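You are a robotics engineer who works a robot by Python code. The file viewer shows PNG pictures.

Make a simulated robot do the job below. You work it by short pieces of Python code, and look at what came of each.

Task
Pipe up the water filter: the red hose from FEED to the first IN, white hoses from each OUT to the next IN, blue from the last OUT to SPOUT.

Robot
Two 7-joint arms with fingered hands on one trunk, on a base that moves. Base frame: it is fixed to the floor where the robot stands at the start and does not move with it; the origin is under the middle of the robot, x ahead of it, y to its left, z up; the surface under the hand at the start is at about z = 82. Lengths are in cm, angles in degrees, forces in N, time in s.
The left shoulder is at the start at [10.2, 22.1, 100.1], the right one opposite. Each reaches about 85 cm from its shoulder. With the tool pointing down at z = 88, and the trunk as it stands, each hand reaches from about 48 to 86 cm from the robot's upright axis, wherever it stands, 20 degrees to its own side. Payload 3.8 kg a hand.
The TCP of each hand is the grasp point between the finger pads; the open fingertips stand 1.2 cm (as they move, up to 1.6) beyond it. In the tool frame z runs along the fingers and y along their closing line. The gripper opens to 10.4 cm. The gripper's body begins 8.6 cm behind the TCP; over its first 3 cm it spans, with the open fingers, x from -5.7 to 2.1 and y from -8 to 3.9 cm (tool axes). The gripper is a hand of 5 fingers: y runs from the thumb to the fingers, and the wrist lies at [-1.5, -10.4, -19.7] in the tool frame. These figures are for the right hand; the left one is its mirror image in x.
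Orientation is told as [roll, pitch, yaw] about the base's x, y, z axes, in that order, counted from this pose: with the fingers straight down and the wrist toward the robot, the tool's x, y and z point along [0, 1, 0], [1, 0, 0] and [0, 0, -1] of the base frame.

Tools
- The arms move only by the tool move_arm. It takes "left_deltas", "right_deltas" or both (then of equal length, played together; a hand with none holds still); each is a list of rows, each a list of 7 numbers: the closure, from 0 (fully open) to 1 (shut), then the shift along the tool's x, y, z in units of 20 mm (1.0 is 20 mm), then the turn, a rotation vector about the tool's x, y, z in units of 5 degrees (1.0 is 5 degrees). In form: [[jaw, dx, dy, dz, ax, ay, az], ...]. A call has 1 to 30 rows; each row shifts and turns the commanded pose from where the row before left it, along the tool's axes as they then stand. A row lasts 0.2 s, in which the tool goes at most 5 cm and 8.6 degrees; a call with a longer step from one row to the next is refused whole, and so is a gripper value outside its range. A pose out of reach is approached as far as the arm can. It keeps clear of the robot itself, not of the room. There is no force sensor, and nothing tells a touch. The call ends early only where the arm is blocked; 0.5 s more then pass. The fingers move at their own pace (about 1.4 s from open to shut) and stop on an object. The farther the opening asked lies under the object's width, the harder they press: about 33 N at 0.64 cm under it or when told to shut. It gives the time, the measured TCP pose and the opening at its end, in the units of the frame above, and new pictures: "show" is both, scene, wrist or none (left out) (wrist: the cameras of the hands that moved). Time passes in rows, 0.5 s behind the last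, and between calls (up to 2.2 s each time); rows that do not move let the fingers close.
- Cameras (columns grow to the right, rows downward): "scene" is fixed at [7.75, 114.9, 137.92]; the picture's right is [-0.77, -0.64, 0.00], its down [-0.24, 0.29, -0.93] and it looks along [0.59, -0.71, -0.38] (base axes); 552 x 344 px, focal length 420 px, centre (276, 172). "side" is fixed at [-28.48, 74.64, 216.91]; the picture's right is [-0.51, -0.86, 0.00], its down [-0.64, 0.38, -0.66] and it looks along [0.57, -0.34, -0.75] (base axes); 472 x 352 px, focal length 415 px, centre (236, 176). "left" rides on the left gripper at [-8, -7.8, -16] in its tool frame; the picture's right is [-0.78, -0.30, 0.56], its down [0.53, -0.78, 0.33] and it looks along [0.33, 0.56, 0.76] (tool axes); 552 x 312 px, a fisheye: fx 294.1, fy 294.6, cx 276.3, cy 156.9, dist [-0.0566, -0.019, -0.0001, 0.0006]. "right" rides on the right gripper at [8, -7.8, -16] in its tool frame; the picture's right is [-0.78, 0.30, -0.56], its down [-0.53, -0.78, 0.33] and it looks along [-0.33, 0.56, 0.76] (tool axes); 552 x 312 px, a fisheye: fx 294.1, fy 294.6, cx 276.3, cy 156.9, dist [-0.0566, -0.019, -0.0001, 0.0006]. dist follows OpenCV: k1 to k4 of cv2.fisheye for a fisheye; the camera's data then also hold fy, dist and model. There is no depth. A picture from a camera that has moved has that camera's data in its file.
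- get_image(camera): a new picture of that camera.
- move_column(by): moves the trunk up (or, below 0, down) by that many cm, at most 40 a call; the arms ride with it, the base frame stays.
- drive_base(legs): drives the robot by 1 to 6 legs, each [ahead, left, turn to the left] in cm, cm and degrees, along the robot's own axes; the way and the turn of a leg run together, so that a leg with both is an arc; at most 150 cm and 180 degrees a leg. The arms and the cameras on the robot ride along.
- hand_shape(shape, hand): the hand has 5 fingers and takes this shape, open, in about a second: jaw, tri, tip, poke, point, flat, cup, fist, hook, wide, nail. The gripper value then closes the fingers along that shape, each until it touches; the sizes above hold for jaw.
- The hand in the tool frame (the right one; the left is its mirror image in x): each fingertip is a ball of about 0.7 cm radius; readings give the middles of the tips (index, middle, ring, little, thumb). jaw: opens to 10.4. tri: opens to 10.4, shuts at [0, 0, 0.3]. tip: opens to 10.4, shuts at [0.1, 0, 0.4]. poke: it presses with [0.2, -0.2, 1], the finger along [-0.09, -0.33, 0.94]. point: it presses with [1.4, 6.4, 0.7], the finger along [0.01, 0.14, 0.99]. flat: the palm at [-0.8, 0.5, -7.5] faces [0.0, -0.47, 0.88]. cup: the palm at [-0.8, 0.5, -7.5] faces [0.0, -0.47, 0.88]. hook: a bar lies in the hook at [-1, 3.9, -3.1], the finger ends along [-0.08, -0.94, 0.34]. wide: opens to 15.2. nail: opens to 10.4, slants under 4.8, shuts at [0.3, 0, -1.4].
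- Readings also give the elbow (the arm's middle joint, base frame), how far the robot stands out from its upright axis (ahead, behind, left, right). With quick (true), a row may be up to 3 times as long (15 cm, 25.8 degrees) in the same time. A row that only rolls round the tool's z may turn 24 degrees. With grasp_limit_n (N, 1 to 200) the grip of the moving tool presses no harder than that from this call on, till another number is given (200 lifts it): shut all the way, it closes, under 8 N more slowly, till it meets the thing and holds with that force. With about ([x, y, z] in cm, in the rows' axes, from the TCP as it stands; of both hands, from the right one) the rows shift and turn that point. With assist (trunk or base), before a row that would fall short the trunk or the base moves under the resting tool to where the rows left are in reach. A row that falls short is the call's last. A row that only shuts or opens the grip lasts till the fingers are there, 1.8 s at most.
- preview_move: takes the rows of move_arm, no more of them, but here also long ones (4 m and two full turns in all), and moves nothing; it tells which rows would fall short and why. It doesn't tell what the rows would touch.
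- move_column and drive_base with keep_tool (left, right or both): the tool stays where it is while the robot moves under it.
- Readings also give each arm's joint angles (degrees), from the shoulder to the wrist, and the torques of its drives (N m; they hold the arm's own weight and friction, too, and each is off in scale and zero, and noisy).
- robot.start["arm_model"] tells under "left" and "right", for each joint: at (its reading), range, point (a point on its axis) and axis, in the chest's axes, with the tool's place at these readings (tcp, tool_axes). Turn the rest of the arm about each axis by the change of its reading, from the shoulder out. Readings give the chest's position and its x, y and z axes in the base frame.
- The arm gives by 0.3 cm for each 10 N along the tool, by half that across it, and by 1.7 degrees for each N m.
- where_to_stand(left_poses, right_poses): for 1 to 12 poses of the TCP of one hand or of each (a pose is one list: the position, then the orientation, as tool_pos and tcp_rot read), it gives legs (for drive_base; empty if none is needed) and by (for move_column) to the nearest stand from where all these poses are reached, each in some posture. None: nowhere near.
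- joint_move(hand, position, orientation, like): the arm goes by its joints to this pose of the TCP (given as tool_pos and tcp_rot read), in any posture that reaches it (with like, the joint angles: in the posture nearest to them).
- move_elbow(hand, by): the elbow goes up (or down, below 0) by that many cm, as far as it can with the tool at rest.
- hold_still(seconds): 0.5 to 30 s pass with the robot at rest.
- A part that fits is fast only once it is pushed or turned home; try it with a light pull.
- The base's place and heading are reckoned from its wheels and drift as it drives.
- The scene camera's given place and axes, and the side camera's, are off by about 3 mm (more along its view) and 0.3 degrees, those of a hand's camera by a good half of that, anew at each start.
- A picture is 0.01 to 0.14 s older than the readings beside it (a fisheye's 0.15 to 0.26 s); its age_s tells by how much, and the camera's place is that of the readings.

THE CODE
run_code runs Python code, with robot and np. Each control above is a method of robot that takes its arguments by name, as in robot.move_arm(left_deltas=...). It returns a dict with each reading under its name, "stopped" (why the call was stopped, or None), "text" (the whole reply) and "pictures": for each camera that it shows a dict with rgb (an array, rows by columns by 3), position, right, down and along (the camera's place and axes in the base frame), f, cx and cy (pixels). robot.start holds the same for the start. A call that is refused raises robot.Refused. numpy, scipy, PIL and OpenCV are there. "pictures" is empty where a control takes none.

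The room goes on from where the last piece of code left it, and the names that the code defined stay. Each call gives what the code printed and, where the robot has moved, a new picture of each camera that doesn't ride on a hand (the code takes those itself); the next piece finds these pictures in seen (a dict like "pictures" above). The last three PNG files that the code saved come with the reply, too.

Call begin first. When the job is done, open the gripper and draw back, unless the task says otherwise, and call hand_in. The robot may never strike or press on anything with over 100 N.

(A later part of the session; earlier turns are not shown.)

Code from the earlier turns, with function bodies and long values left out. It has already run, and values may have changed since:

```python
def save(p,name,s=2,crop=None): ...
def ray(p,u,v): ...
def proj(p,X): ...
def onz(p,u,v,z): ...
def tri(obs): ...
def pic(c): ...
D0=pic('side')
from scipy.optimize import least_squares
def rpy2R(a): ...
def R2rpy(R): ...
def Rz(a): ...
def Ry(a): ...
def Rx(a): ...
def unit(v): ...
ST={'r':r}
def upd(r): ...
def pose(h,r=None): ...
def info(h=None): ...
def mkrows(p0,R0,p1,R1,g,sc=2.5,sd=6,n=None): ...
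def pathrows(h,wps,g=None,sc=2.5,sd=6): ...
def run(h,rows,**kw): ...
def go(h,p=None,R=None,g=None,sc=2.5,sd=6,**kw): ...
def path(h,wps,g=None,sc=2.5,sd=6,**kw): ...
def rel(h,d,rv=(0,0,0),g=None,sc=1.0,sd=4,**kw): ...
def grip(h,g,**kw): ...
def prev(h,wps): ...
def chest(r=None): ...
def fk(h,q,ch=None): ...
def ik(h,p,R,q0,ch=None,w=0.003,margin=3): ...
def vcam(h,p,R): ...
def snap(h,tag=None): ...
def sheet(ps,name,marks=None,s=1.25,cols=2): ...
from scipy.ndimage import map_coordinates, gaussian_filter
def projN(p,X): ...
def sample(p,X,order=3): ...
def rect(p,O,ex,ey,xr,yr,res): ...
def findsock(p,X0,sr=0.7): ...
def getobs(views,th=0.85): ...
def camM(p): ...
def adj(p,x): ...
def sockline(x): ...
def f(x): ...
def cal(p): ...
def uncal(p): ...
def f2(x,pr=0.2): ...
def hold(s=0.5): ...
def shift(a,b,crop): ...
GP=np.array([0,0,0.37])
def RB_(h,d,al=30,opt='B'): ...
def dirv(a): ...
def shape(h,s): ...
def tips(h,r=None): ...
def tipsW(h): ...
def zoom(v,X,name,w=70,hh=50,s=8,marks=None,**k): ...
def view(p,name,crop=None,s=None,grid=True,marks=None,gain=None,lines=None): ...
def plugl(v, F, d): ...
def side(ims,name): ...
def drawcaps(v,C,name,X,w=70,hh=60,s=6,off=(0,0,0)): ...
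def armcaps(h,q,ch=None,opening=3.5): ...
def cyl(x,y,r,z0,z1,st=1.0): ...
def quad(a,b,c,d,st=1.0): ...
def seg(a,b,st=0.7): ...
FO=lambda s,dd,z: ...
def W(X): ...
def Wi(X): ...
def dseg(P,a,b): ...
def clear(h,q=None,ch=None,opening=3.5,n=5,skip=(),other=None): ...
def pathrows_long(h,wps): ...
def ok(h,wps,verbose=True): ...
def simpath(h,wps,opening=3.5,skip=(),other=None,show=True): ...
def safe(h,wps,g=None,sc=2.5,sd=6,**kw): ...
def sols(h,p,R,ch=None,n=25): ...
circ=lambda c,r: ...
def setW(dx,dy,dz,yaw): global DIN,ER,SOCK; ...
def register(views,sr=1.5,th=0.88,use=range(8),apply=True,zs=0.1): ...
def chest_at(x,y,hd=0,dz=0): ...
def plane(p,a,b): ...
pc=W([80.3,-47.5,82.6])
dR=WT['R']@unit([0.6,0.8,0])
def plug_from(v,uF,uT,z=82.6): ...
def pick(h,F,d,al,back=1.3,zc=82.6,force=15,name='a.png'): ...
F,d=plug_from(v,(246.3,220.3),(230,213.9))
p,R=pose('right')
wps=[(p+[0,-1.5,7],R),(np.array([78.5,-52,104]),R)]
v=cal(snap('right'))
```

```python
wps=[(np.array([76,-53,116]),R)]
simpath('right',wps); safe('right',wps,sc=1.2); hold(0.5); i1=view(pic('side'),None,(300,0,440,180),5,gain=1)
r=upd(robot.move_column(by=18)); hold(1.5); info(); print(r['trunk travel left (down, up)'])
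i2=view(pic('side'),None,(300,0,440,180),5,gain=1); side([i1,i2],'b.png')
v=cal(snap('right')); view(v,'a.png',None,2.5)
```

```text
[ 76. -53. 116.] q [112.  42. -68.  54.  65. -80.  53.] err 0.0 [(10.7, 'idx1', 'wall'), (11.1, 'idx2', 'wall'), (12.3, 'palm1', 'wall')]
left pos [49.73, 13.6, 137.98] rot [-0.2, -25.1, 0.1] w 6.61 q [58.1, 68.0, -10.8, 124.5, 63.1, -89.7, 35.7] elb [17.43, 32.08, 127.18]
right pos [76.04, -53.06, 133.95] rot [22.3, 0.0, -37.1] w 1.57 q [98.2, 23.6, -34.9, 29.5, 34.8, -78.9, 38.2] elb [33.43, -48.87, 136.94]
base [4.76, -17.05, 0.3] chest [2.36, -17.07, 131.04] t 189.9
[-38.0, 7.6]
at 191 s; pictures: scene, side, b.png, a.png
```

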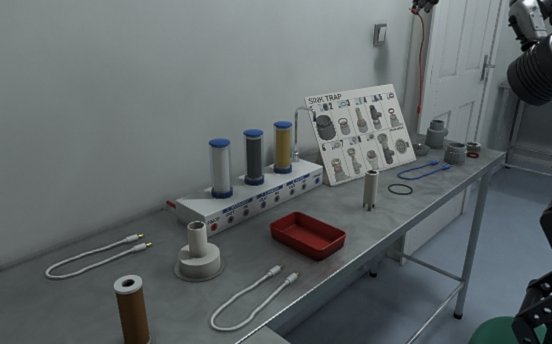

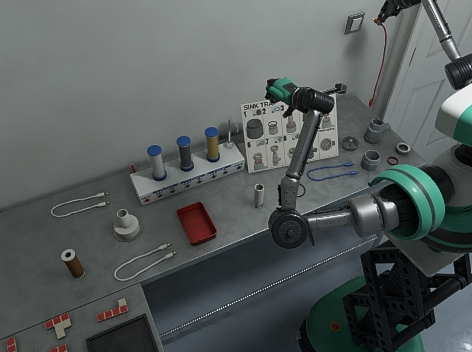

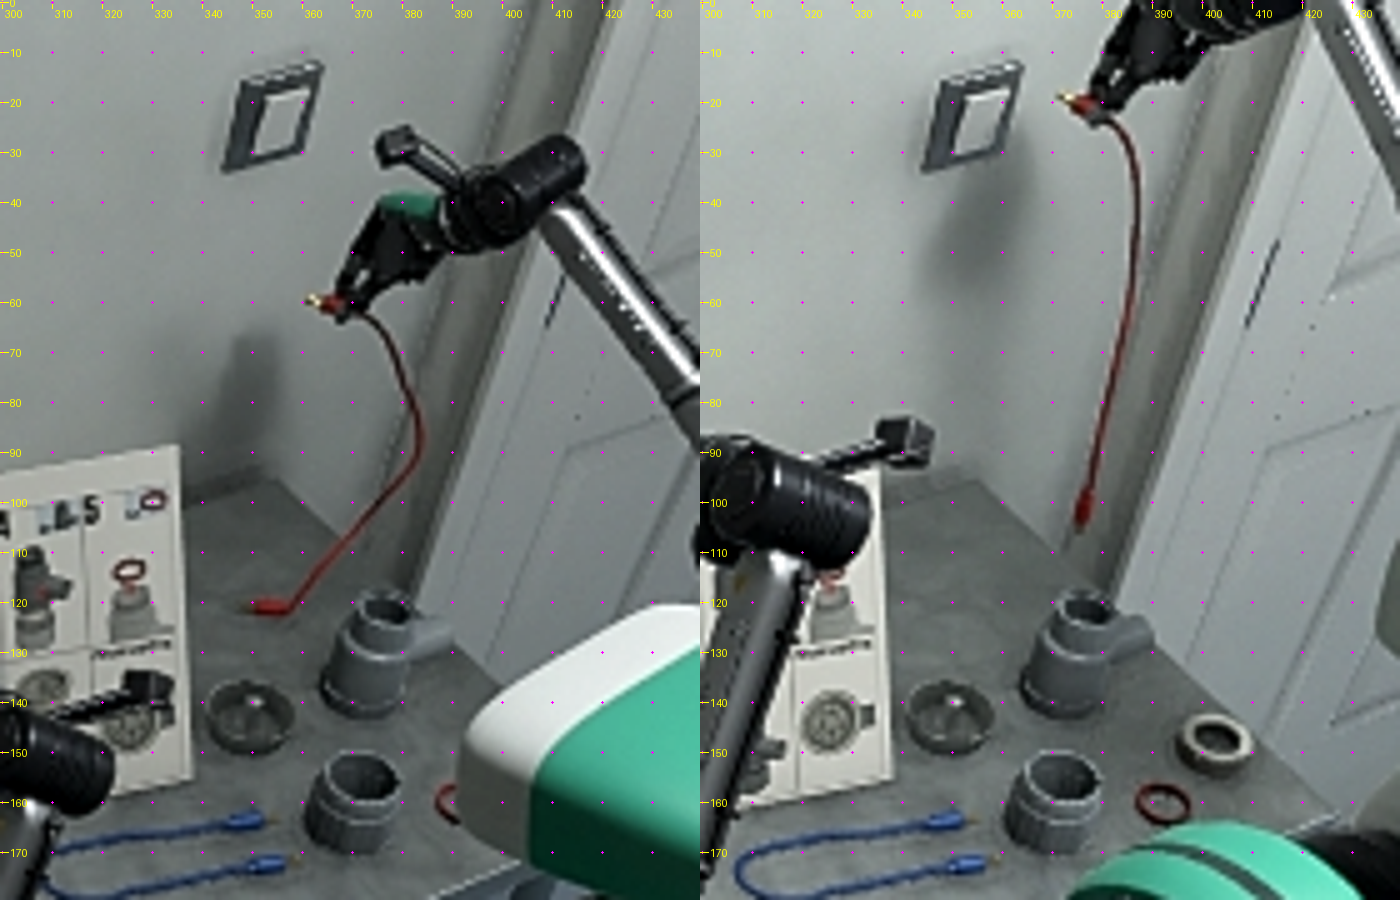

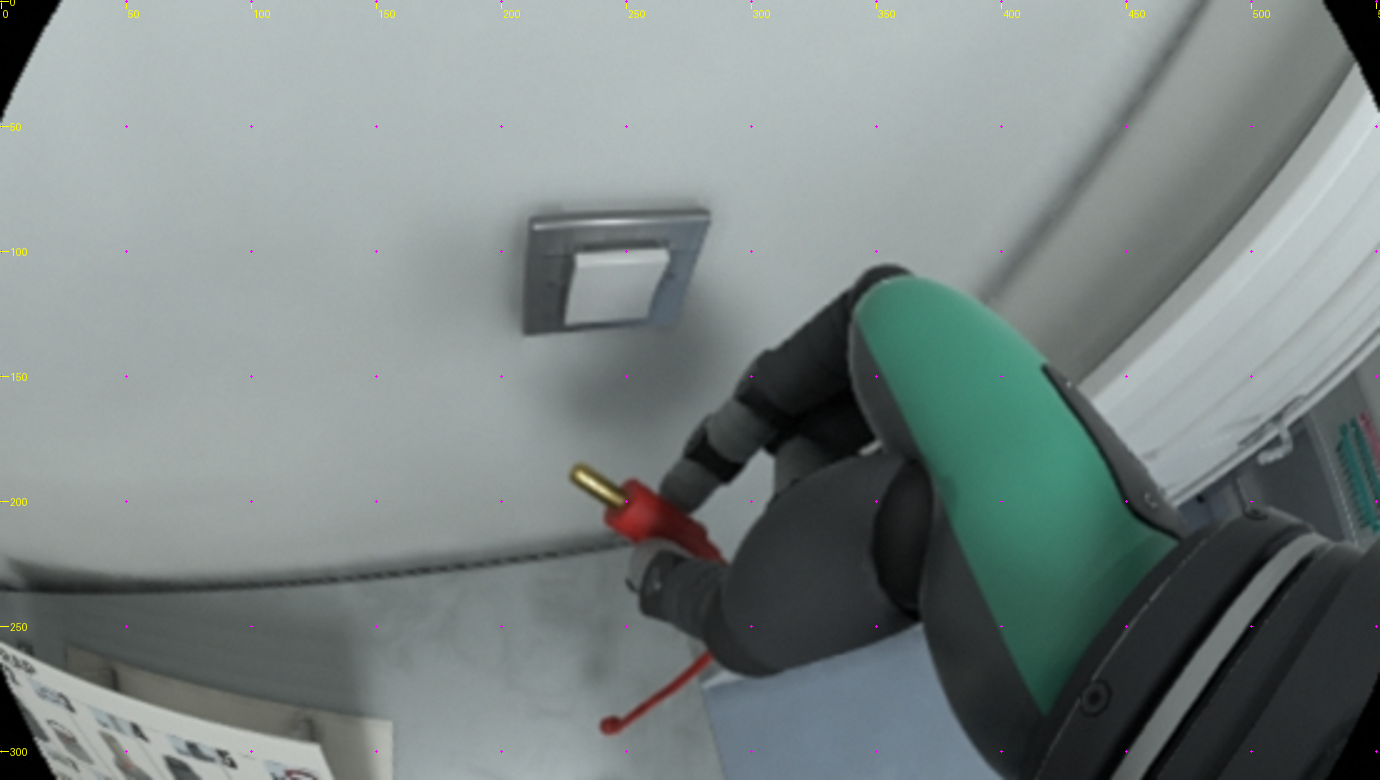

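```python
r=upd(robot.move_column(by=7)); p,R=pose('right')
R2=RB_('right',dirv(40),35)
wps=[(np.array([72,-53,146.]),R),(np.array([55,-40,146.]),R2)]
simpath('right',wps); safe('right',wps,sc=1.5,sd=4); hold(1.5); info()
v=cal(snap('right')); view(v,'a.png',None,2.5)
```

```text
[ 72. -53. 146.] q [ 95.  21. -14.  40.  17. -91.  35.] err 0.0 [(14.4, 'idx1', 'wall'), (14.7, 'idx2', 'wall'), (16.1, 'palm1', 'wall'), (18.5, 'curl', 'wall')]
[ 55. -40. 146.] q [  82.   47.  -36.  111.   51. -112.   97.] err 0.0 [(19.2, 'idx1', 'wall'), (19.5, 'idx2', 'wall'), (21.1, 'curl', 'wall')]
left pos [49.69, 13.6, 144.97] rot [-0.2, -25.1, 0.1] w 6.61 q [55.7, 64.5, -9.0, 124.0, 60.4, -91.7, 34.2] elb [18.17, 31.4, 133.16]
right pos [54.9, -40.02, 146.26] rot [35.1, 0.2, -49.7] w 0.0 q [77.7, 43.6, -30.7, 110.8, 46.2, -115.2, 93.5] elb [28.11, -58.06, 136.05]
base [4.76, -17.05, 0.3] chest [1.78, -16.9, 138.15] t 199.5
at 200 s; pictures: scene, side, a.png
```

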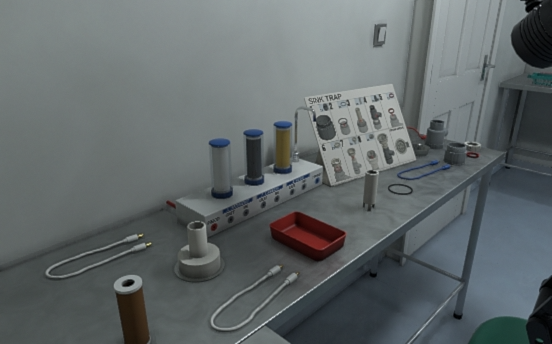

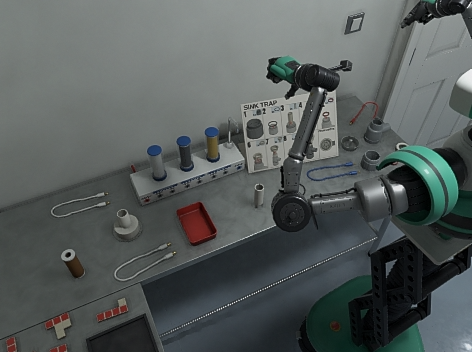

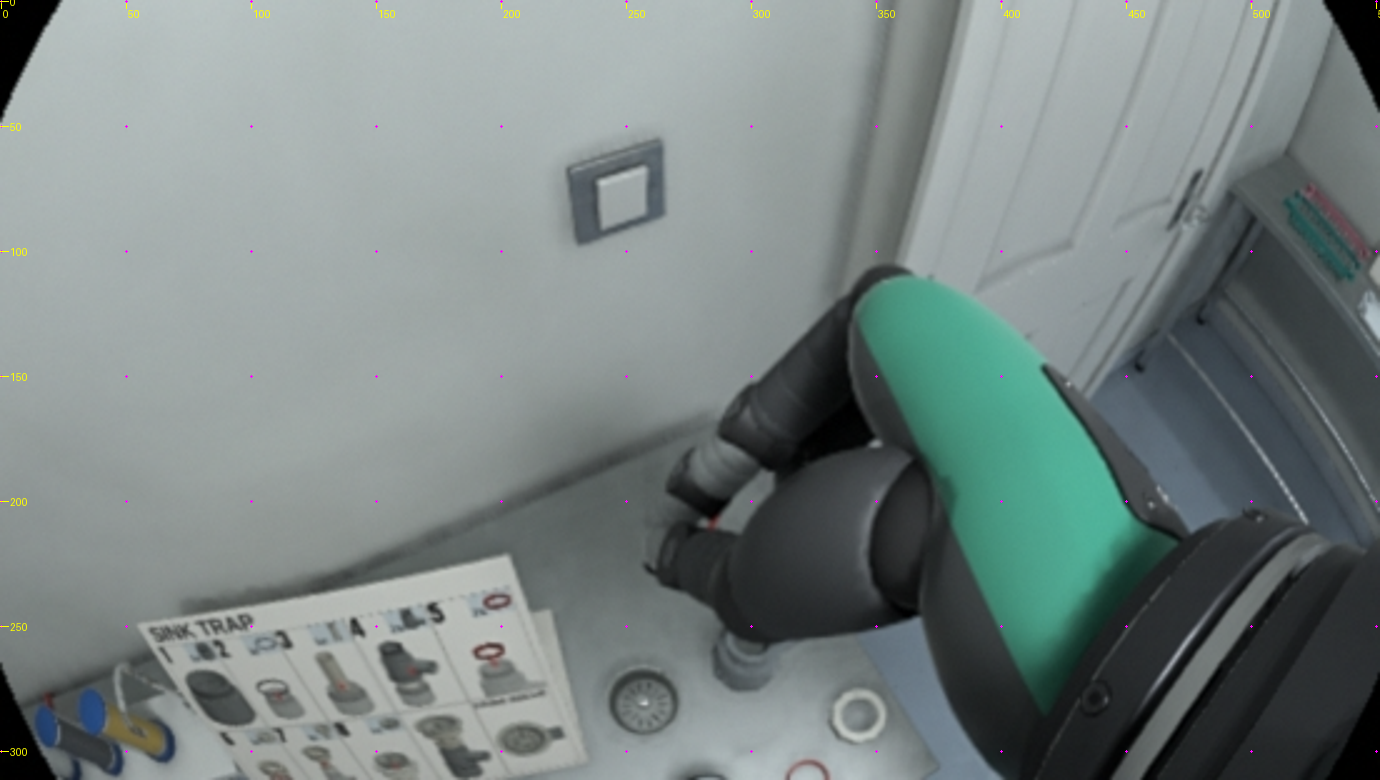

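```python
D=pic('side'); side([view(k,None,(310,80,440,190),5,gain=1) for k in (D0,D)],'b.png')
grip('right',0.66)
r=upd(robot.move_column(by=-25)); info()
safe('right',[(W([64,-58,110]),rpy2R((0,-15,-25)))]); hold(); v=cal(snap('right')); view(v,'a.png',None,2.5); RV2=[v]
```

```text
left pos [49.37, 13.68, 120.22] rot [-0.1, -25.5, 0.4] w 6.61 q [61.9, 67.8, 1.3, 130.0, 67.1, -96.6, 36.5] elb [21.15, 32.17, 107.52]
right pos [54.68, -39.99, 121.46] rot [35.1, 0.1, -49.9] w 3.67 q [96.3, 53.5, -37.2, 118.1, 60.3, -115.2, 102.4] elb [29.7, -61.31, 112.85]
base [4.76, -17.05, 0.3] chest [6.81, -17.04, 112.56] t 204.2
at 207 s; pictures: scene, side, b.png, a.png
```

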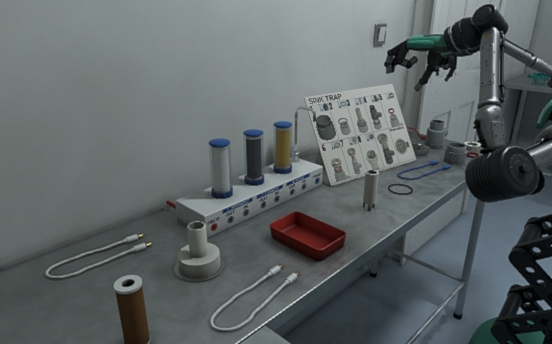

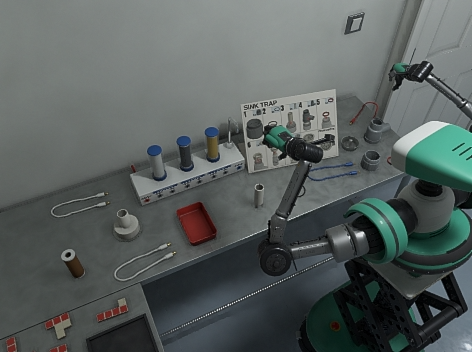

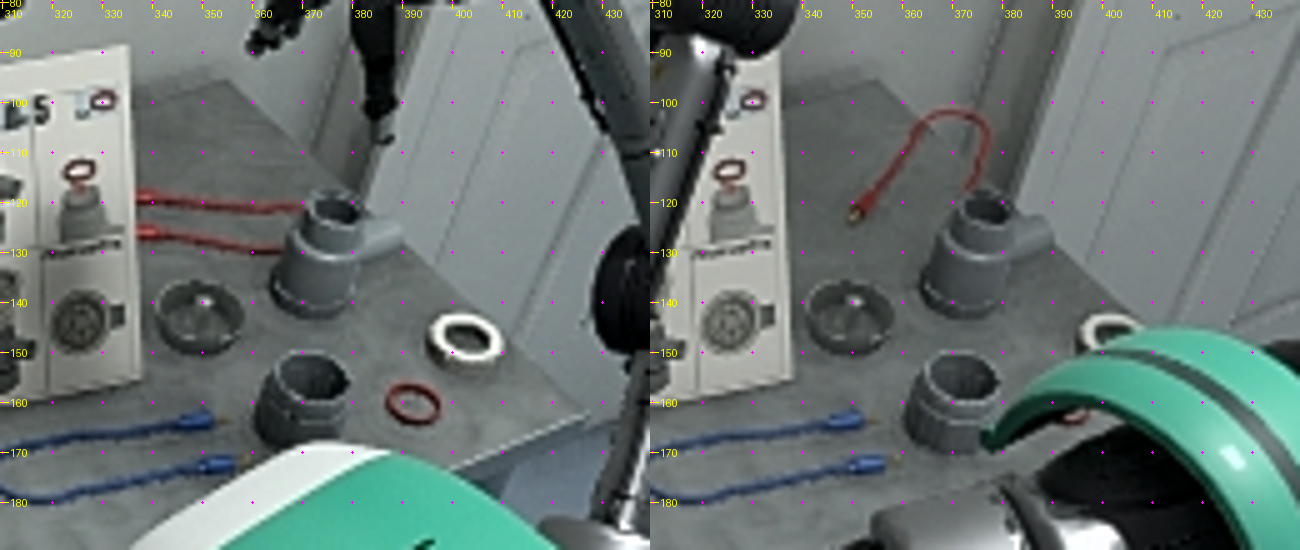

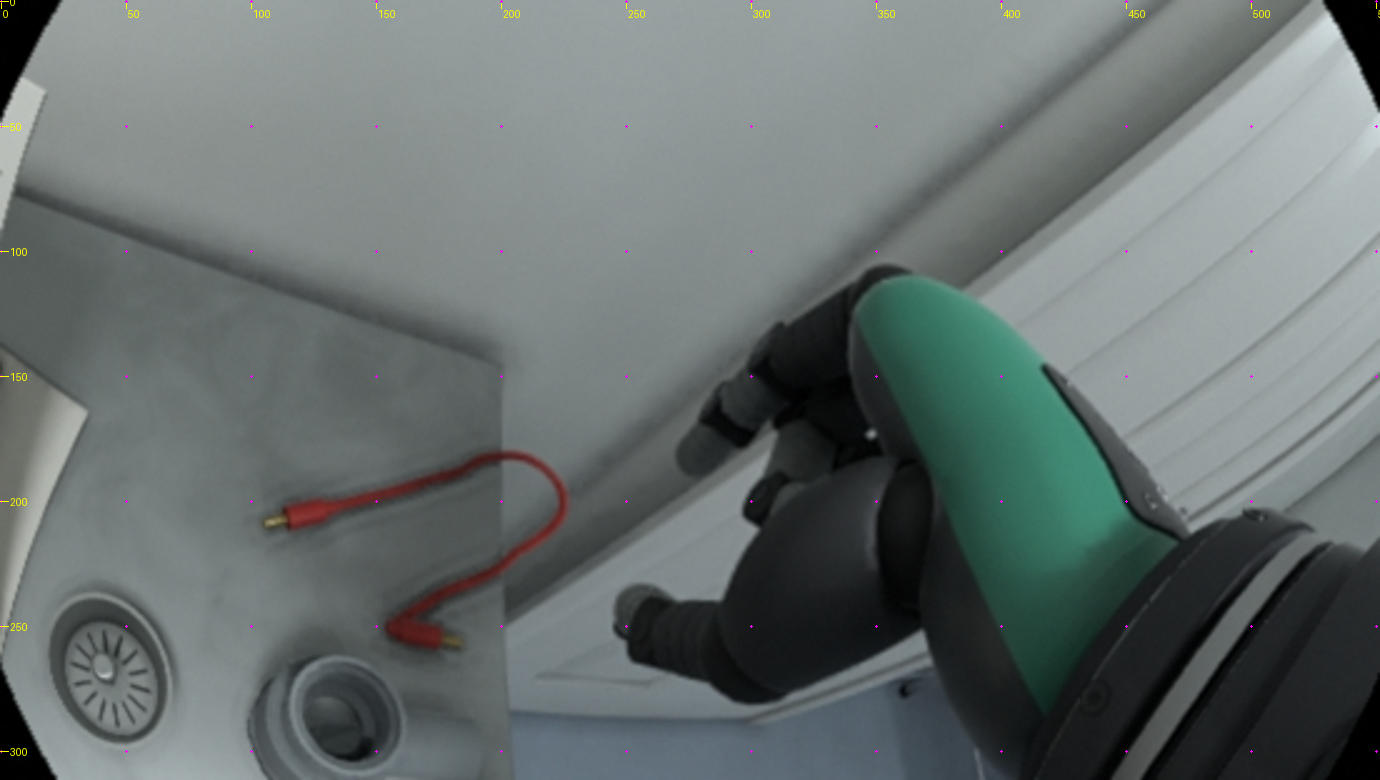

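```python
safe('right',[(W([68,-72,102]),rpy2R((10,-10,-60)))]); hold(); info('right'); v=cal(snap('right')); view(v,'a.png',None,2.5); RV2.append(v)
view(RV2[0],'b.png',(90,160,250,280),8,gain=1)
```

```text
right pos [67.81, -71.45, 101.93] rot [10.3, -10.1, -60.1] w 3.67 q [83.0, 65.1, -54.3, 78.5, 38.5, -80.9, 68.9] elb [25.11, -64.65, 109.61]
base [4.76, -17.05, 0.3] chest [6.79, -16.96, 112.6] t 209.8
at 210 s; pictures: scene, side, a.png, b.png
```

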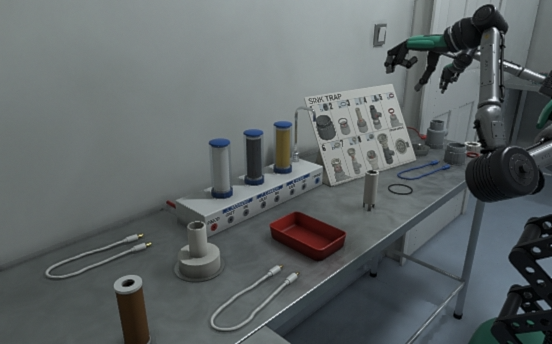

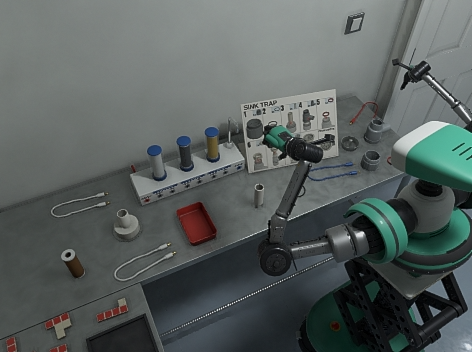

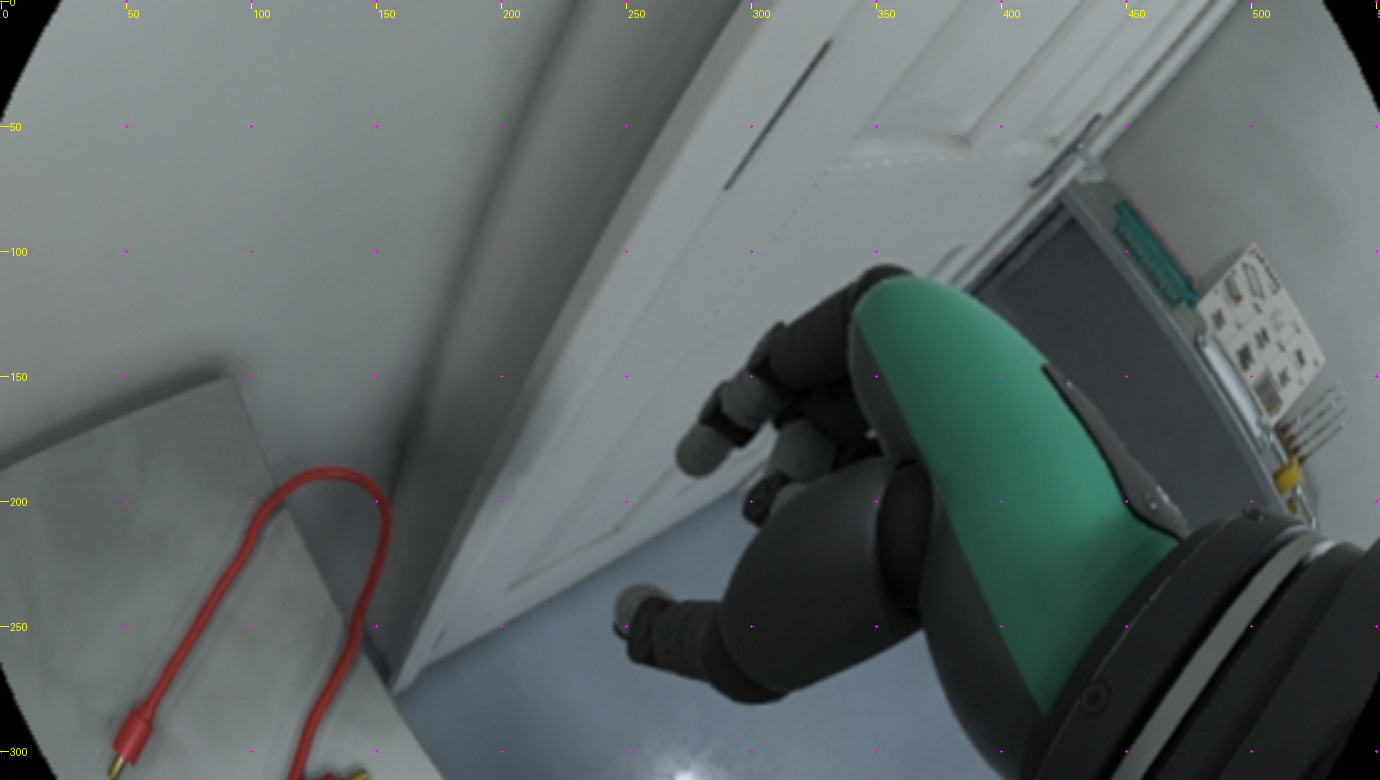

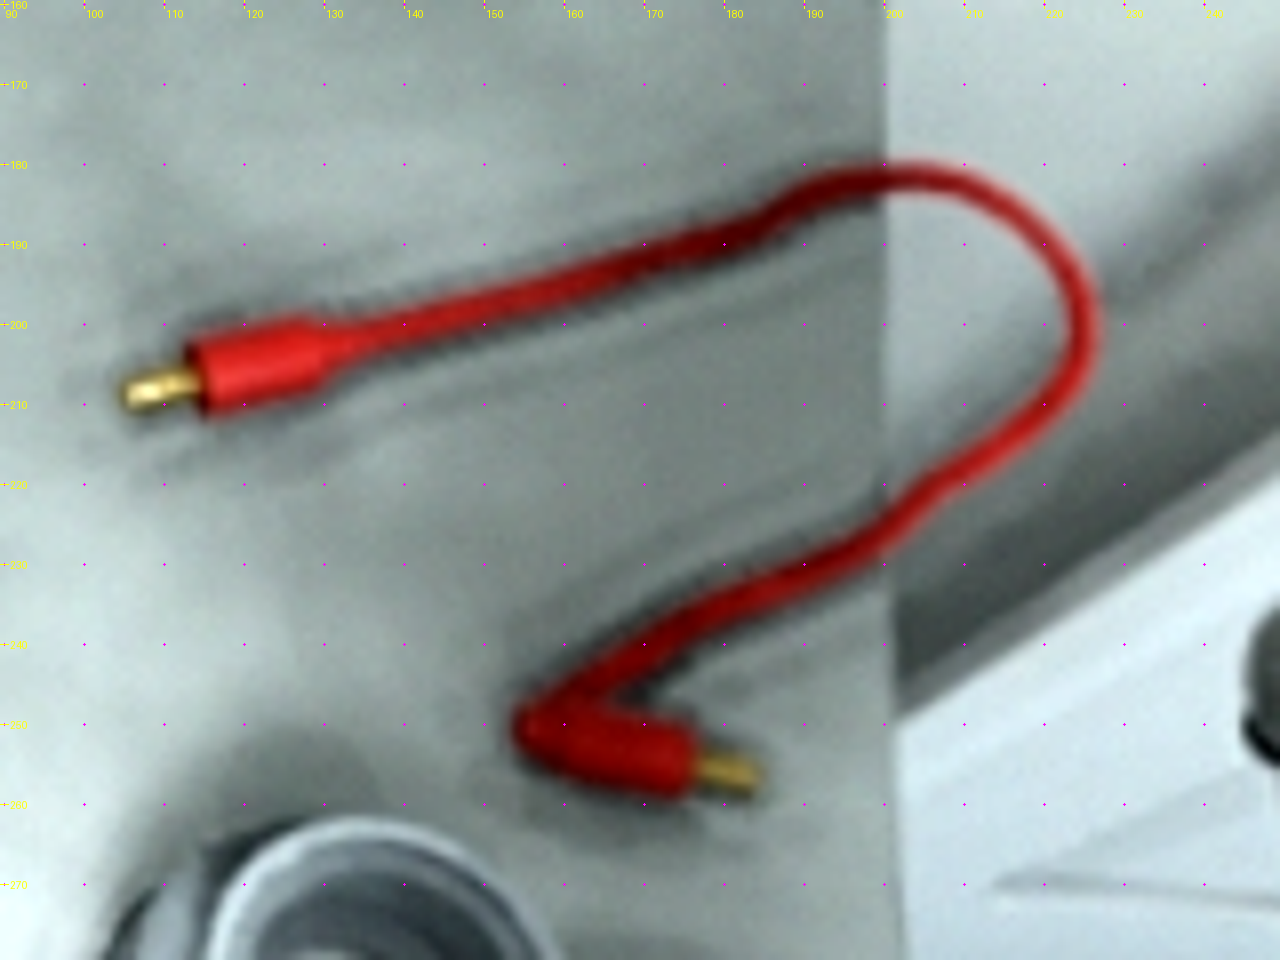

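```python
def redness(p):
    a=p['rgb'].astype(np.float32); return (a[...,0]-np.maximum(a[...,1],a[...,2]))/(a.sum(-1)/3+20)
from scipy.spatial import cKDTree
def centerline(p,pts,score,w=4):
    # refine a hand-drawn polyline onto the ridge of score
    pts=np.array(pts,float); L=np.r_[0,np.cumsum(np.linalg.norm(np.diff(pts,axis=0),axis=1))]
    from scipy.interpolate import CubicSpline
    cs=CubicSpline(L,pts); t=np.arange(0,L[-1],1.0); P=cs(t); T=cs(t,1); N=np.stack([-T[:,1],T[:,0]],1); N/=np.linalg.norm(N,axis=1)[:,None]
    o=np.linspace(-w,w,25); S=P[:,None]+o[None,:,None]*N[:,None]; val=map_coordinates(score,[S[...,1],S[...,0]],order=1)
    val=np.clip(val-0.5*val.max(1,keepdims=True),0,None); off=(val*o).sum(1)/np.maximum(val.sum(1),1e-6)
    return P+gaussian_filter(off,1.5)[:,None]*N
c0=centerline(RV2[0],[(134,202.5),(160,195),(181,188.5),(192,183),(205,181.3),(216,186),(224,196),(223,207),(212,217),(200,227),(180,235),(164,244)],redness(RV2[0]))
c1=centerline(RV2[1],[(60,282),(80,247),(97,220),(106,203),(120,190),(135,188),(149,194),(155,209),(149,232),(141,258),(125,286),(119,305)],redness(RV2[1]))
def curve3d(v0,c0,v1,c1,step=4):
    tr=cKDTree(np.concatenate([np.linspace(c1[i],c1[i+1],8) for i in range(len(c1)-1)])); U=c0[::step]
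    rays=[ray(v0,*u) for u in U]; O=rays[0][0]; Dn=np.array([r[1] for r in rays])
    def X(z): return O+Dn*((z-O[2])/Dn[:,2])[:,None]
    def f(z): return np.r_[tr.query(projN(v1,X(z)))[0],np.diff(z,2)*6]
    best=min((least_squares(f,np.full(len(U),z0)) for z0 in(82.5,84,86)),key=lambda s:s.cost)
    return X(best.x),best.fun[:len(U)]
X,e=curve3d(RV2[0],c0,RV2[1],c1,5); print(np.c_[X,e])
print('edge',onz(RV2[0],200,160,81.9),onz(RV2[0],202,260,81.9))
```

```text
[[ 75.88 -54.62  83.5    1.21]
 [ 76.01 -55.29  83.97   1.15]
 [ 76.15 -55.96  84.4    1.05]
 [ 76.31 -56.65  84.76   0.72]
 [ 76.51 -57.35  85.05   0.49]
 [ 76.75 -58.1   85.26   0.42]
 [ 77.08 -58.87  85.38   0.63]
 [ 77.49 -59.67  85.41   0.82]
 [ 77.93 -60.5   85.35   0.78]
 [ 78.38 -61.4   85.22   0.48]
 [ 78.91 -62.35  85.03   0.65]
 [ 79.62 -63.3   84.77   1.89]
 [ 80.4  -64.26  84.49   1.87]
 [ 81.04 -65.34  84.18   0.55]
 [ 81.55 -66.47  83.87   0.45]
 [ 81.95 -67.63  83.53   0.16]
 [ 82.14 -68.8   83.2    0.1 ]
 [ 82.04 -69.89  82.87   0.09]
 [ 81.72 -70.87  82.57   0.07]
 [ 81.21 -71.69  82.28   0.25]
 [ 80.48 -72.21  82.02   0.25]
 [ 79.52 -72.29  81.81   0.34]
 [ 78.54 -71.9   81.67   0.69]
 [ 77.71 -71.15  81.64   0.95]
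 [ 76.91 -70.23  81.71   1.14]
 [ 76.15 -69.21  81.87   1.43]
 [ 75.44 -68.14  82.09   1.4 ]
 [ 74.65 -67.18  82.34   1.22]
 [ 73.87 -66.3   82.62   1.33]
 [ 73.23 -65.37  82.87   1.38]
 [ 72.7  -64.44  83.06   1.25]
 [ 72.24 -63.55  83.14   1.19]
 [ 71.87 -62.71  83.1    1.16]
 [ 71.52 -61.94  82.94   1.3 ]
 [ 71.12 -61.27  82.68   1.34]
 [ 70.72 -60.68  82.35   1.29]
 [ 70.34 -60.09  81.99   1.48]]
edge [ 87.56 -67.73  81.9 ] [ 68.21 -66.28  81.9 ]
at 210 s; pictures: none, as the robot has not moved
```

```python
safe('right',[((62,-58,110),rpy2R((5,-15,-35)))])
shape('right','tri'); grip('right',0.6)
r=upd(robot.drive_base(legs=[[0,-21,0]])); info()
A=np.array([81.1,-71.7,82.2]); dA=dirv(45); R=RB_('right',dA,15)
wps=[(A+[-2,0,14],R)]; simpath('right',wps+[(A+[0,0,-1],R)],opening=4.2,skip=('table',))
safe('right',wps); hold(); info('right'); v=cal(snap('right')); RV3=[v]; view(v,'a.png',None,2.5,lines=[X],marks=[A,W([90.64,-68.34,82.6])])
```

```text
left pos [49.55, -7.61, 119.95] rot [0.3, -25.1, 0.2] w 6.61 q [61.6, 67.8, 1.3, 130.1, 66.9, -96.5, 36.5] elb [20.73, 11.43, 107.39]
right pos [61.91, -79.16, 109.95] rot [5.5, -14.7, -35.2] w 4.13 q [87.6, 72.6, -51.3, 107.0, 49.2, -88.4, 60.0] elb [21.78, -87.07, 111.25]
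base [4.36, -37.63, 0.2] chest [6.88, -38.06, 112.53] t 216.0
[ 79.1 -71.7  96.2] q [ 87.  37. -58.  59.  42. -75.  67.] err 0.0 [(7.9, 'idx1', 'wall'), (8.2, 'idx2', 'wall'), (9.3, 'palm1', 'wall'), (19.0, 'th2', 'pipe')]
[ 81.1 -71.7  81.2] q [ 78.  28. -62.  42.  38. -56.  68.] err 0.0 [(5.9, 'idx1', 'wall'), (6.3, 'idx2', 'wall'), (7.4, 'palm1', 'wall')]
right pos [79.31, -71.38, 96.26] rot [14.8, -0.4, -44.9] w 4.13 q [86.7, 36.4, -57.4, 58.6, 40.8, -74.8, 66.3] elb [35.46, -75.0, 107.76]
base [4.36, -37.59, 0.2] chest [6.74, -37.61, 112.52] t 219.0
at 219 s; pictures: scene, side, a.png
```

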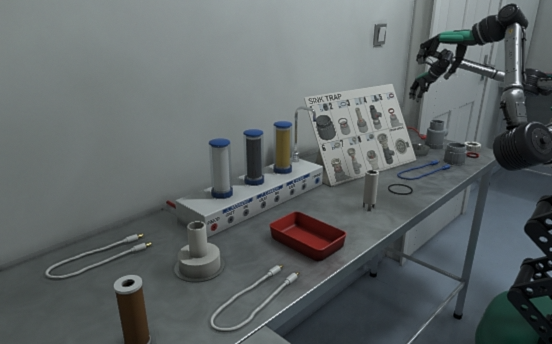

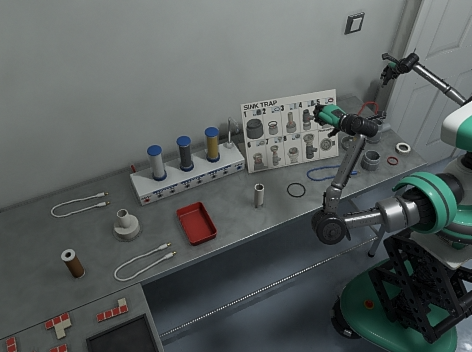

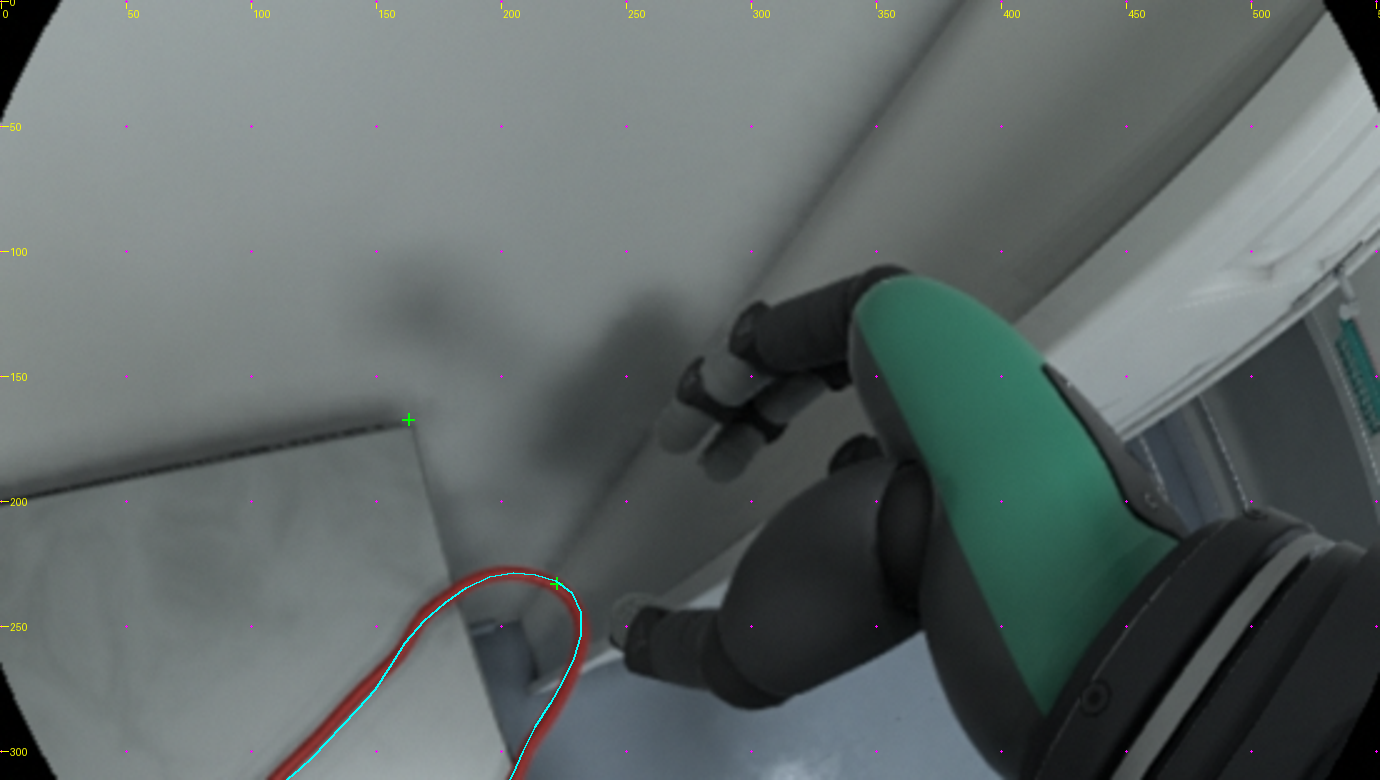

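```python
R2=RB_('right',dirv(45),30); R2=Ry(-25)@R2
wps=[(np.array([76,-76,95.]),R2)]; simpath('right',wps,opening=4.2,skip=('table',))
safe('right',wps); hold(); v=cal(snap('right')); RV3.append(v); view(v,'a.png',None,2.5,lines=[X],marks=[A])
```

```text
[ 76. -76.  95.] q [ 55.  62. -44.  89.  21. -35. 102.] err 0.0 [(9.6, 'idx1', 'wall'), (9.7, 'idx2', 'wall'), (11.8, 'curl', 'wall'), (15.6, 'th1', 'pipe')]
at 221 s; pictures: scene, side, a.png
```

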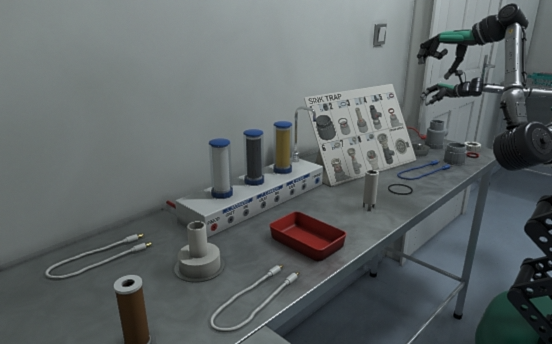

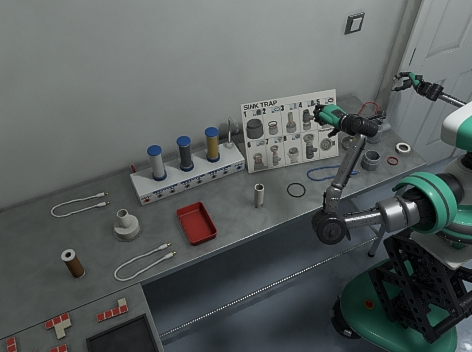

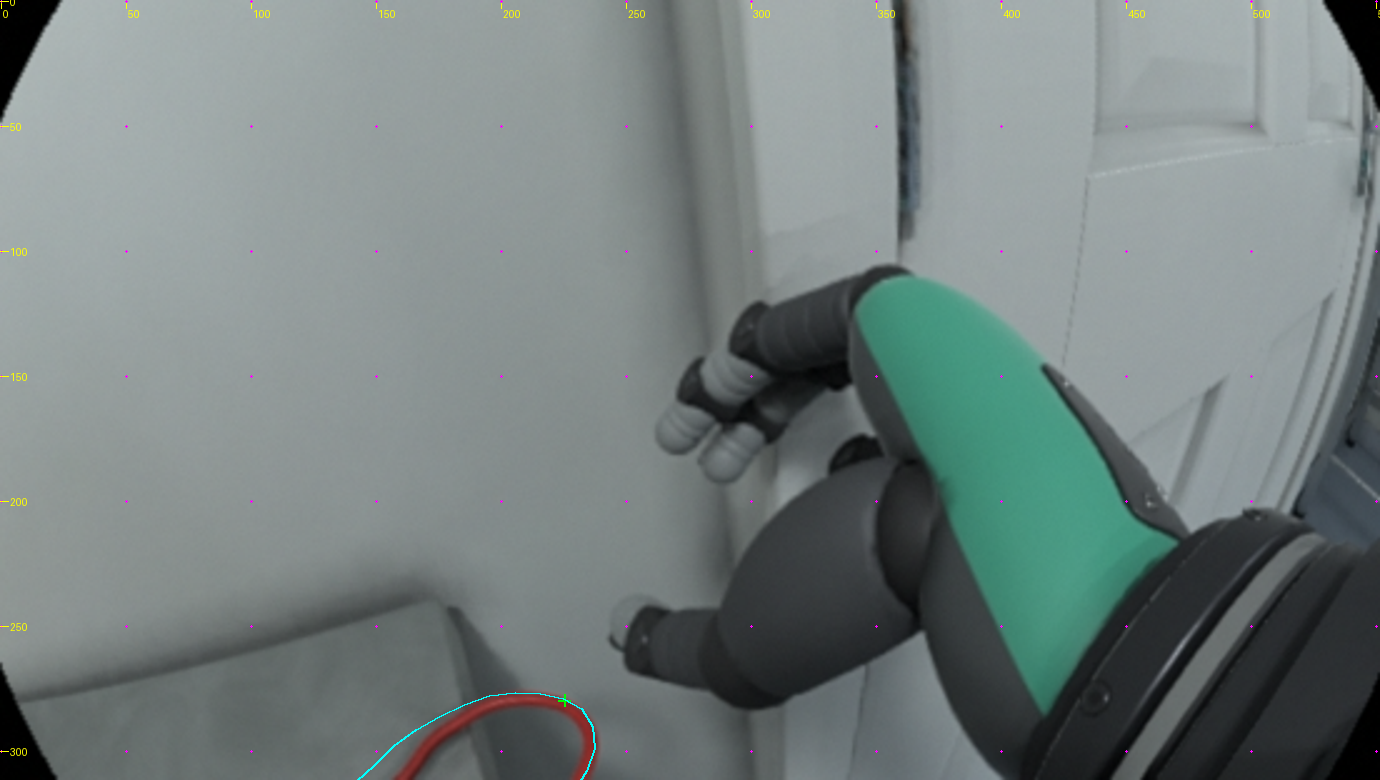

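```python
c0=centerline(RV3[0],[(165,251),(180,236),(200,228.5),(220,231),(232,245),(229,267),(214,295)],redness(RV3[0]))
c1=centerline(RV3[1],[(159,310),(172,296),(190,284),(208,279.5),(226,284),(235,296),(233,310)],redness(RV3[1]))
X2,e=curve3d(RV3[1],c1,RV3[0],c0,6); print(np.c_[X2,e])
print('corner',tri([(RV3[0],165,170),(RV3[1],177,240)]))
```

```text
[[ 80.39 -63.4   82.05  14.63]
 [ 80.68 -64.07  82.12   8.36]
 [ 81.07 -64.68  82.21   2.06]
 [ 81.47 -65.29  82.26   0.24]
 [ 81.76 -65.95  82.28   0.1 ]
 [ 81.97 -66.63  82.27   0.12]
 [ 82.18 -67.3   82.25   0.07]
 [ 82.36 -67.99  82.2    0.11]
 [ 82.43 -68.68  82.13   0.11]
 [ 82.39 -69.36  82.04   0.12]
 [ 82.2  -70.02  81.95   0.17]
 [ 81.88 -70.65  81.91   0.33]
 [ 81.42 -71.23  81.93   0.64]
 [ 80.76 -71.7   82.01   0.97]
 [ 79.94 -71.98  82.11   0.88]
 [ 79.07 -71.99  82.17   0.4 ]
 [ 78.31 -71.75  82.18   0.06]
 [ 77.73 -71.34  82.17   0.19]]
corner (array([ 90.63, -68.07,  81.23]), [0.45, 0.42])
at 221 s; pictures: none, as the robot has not moved
```

```python
A=np.array([81.1,-71.45,82.3]); dA=dirv(38); R=RB_('right',dA,12)
grip('right',0.72)
wps=[(A+[-1,0,10],R),(A+[0,0,2.5],R)]; simpath('right',wps+[(A+[0,0,-1],R)],opening=3,skip=('table',))
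safe('right',wps,sc=1.5); hold(); info('right'); v=cal(snap('right')); zoom(v,A,'a.png',80,60,7,lines=[X2],marks=[A,*[np.r_[t[:2],82.3] for t in tipsW('right')[[0,1,4]]]],gain=1)
```

```text
[ 80.1  -71.45  92.3 ] q [ 86.  29. -58.  48.  34. -75.  71.] err 0.0 [(7.6, 'idx1', 'wall'), (8.0, 'idx2', 'wall'), (8.3, 'palm1', 'wall'), (12.5, 'curl', 'wall')]
[ 81.1  -71.45  84.8 ] q [ 82.  25. -60.  38.  33. -65.  72.] err 0.0 [(6.5, 'idx1', 'wall'), (6.9, 'idx2', 'wall'), (7.3, 'palm1', 'wall')]
[ 81.1  -71.45  81.3 ] q [ 80.  22. -60.  33.  32. -60.  73.] err 0.0 [(6.5, 'idx1', 'wall'), (6.9, 'idx2', 'wall'), (7.4, 'palm1', 'wall')]
right pos [81.1, -71.38, 84.75] rot [12.2, 0.0, -51.9] w 2.85 q [81.6, 25.2, -59.7, 39.7, 32.7, -65.0, 72.7] elb [37.5, -69.75, 104.72]
base [4.36, -37.59, 0.2] chest [6.72, -37.62, 112.54] t 226.1
at 226 s; pictures: scene, side, a.png
```

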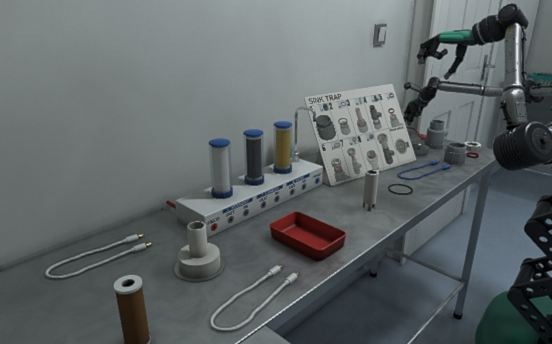

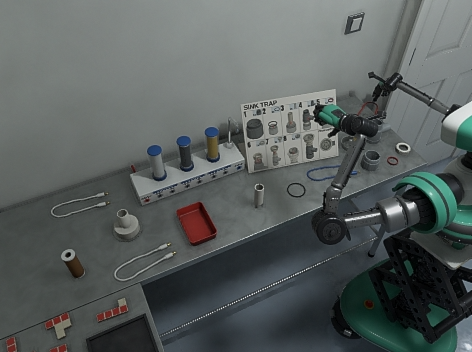

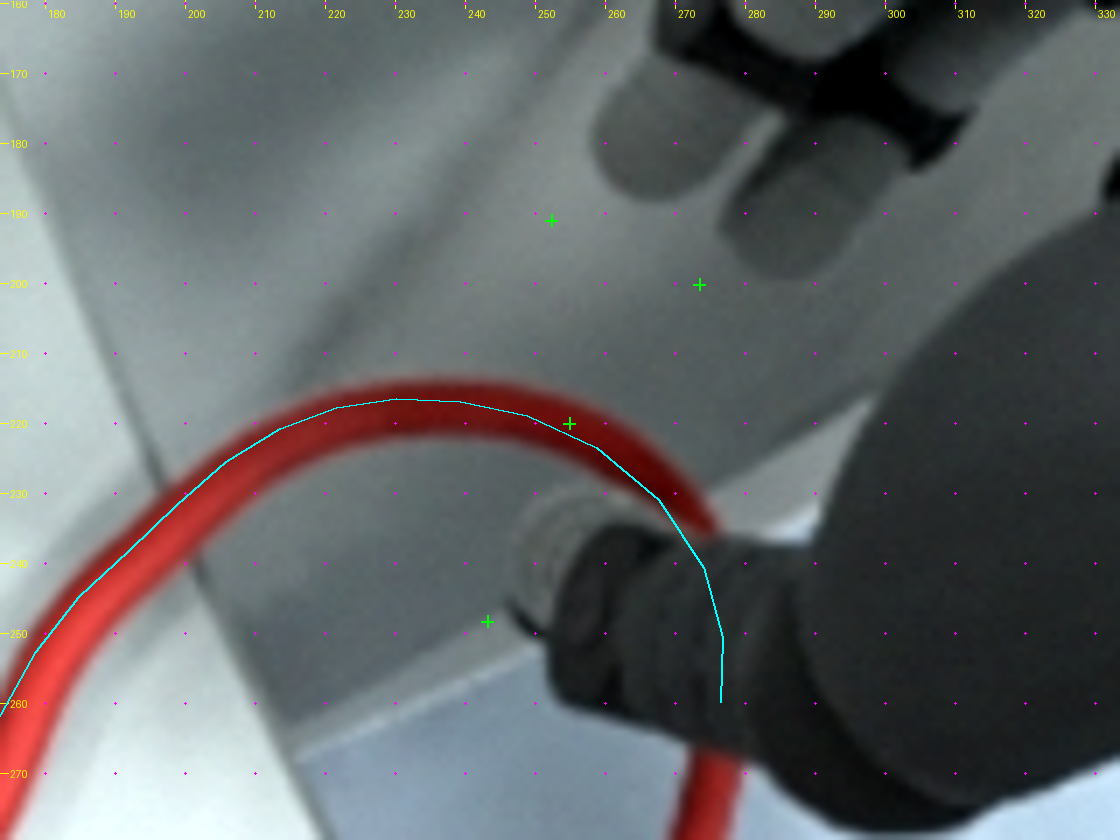

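```python
safe('right',[(A+[-0.2,-0.2,-1.4],R)],sc=0.8); hold(); info('right'); v1=cal(snap('right'))
grip('right',1.0,grasp_limit_n=15); hold(); info('right'); print(tips('right')); v2=cal(snap('right'))
rel('right',[0,0.5,4],sc=0.7); hold(); v3=cal(snap('right')); print(tips('right'))
side([zoom(k,(255,210),None,58,50,4,gain=1) for k in (v1,v2,v3)],'a.png')
```

```text
right pos [80.74, -71.63, 80.97] rot [12.2, 0.0, -51.9] w 2.85 q [78.9, 23.9, -59.7, 36.4, 31.4, -60.6, 73.5] elb [37.13, -69.16, 103.37]
base [4.36, -37.59, 0.2] chest [6.72, -37.61, 112.54] t 227.9
right pos [80.74, -71.63, 80.98] rot [12.2, 0.0, -51.9] w 0.0 q [78.9, 23.9, -59.7, 36.4, 31.4, -60.7, 73.5] elb [37.13, -69.16, 103.37]
base [4.36, -37.59, 0.2] chest [6.72, -37.61, 112.54] t 230.1
[[ 1.01  0.14  0.45]
 [-1.   -0.59  0.08]
 [-2.5  -0.65 -6.04]
 [-3.52 -0.75 -6.56]
 [ 0.11 -0.31  0.18]]
[[ 1.01  0.14  0.45]
 [-0.93 -0.61  0.06]
 [-2.51 -0.37 -6.7 ]
 [-3.63 -0.48 -7.13]
 [ 0.11 -0.31  0.18]]
at 233 s; pictures: scene, side, a.png
```

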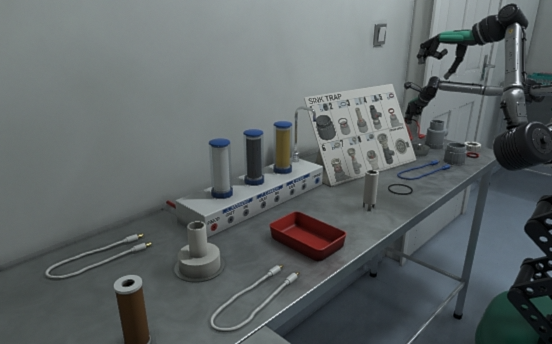

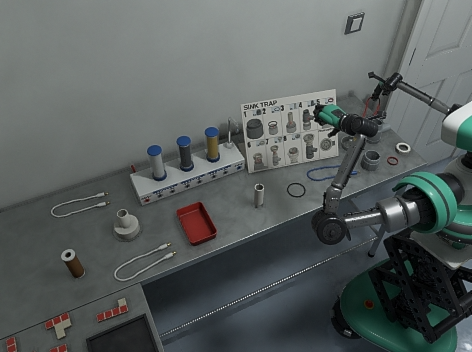

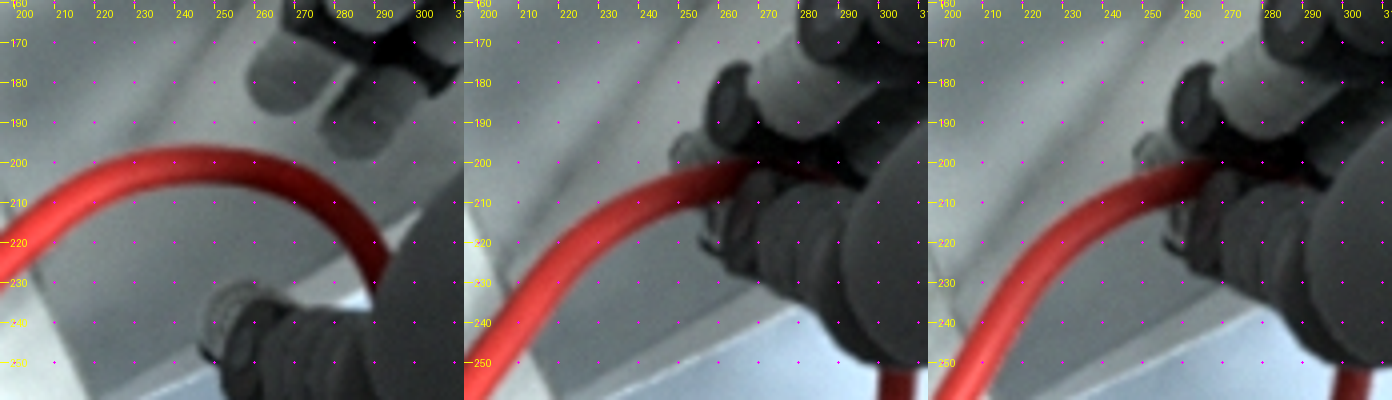

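```python
p,R=pose('right')
wps=[(np.array([79,-67,95.]),R),(np.array([76,-60,104.]),R)]; simpath('right',wps,opening=0)
safe('right',wps,sc=1.2); hold(); i1=view(pic('side'),None,(310,20,450,170),5,gain=1)
safe('right',[(np.array([75,-58,122.]),R)],sc=1.2); hold(1); info('right'); print(tips('right'))
i2=view(pic('side'),None,(310,20,450,170),5,gain=1); side([i1,i2],'b.png'); v=cal(snap('right')); view(v,'a.png',None,2.5)
```

```text
[ 79. -67.  95.] q [ 87.  29. -60.  56.  35. -82.  76.] err 0.0 [(8.2, 'palm1', 'wall'), (8.4, 'idx1', 'wall'), (8.5, 'idx1', 'table'), (9.5, 'idx2', 'wall')]
[ 76. -60. 104.] q [ 94.  26. -59.  64.  36. -96.  80.] err 0.0 [(11.0, 'palm1', 'wall'), (11.2, 'idx1', 'wall'), (11.6, 'idx2', 'wall')]
right pos [75.0, -58.07, 121.86] rot [12.2, 0.0, -51.9] w 0.0 q [117.5, 9.2, -55.3, 34.4, 34.2, -101.3, 66.0] elb [38.03, -61.96, 122.75]
base [4.36, -37.59, 0.2] chest [6.59, -37.71, 112.8] t 243.0
[[ 1.01  0.14  0.45]
 [-0.93 -0.61  0.06]
 [-2.51 -0.37 -6.7 ]
 [-3.63 -0.48 -7.13]
 [ 0.06 -0.24  0.16]]
at 244 s; pictures: scene, side, b.png, a.png
```

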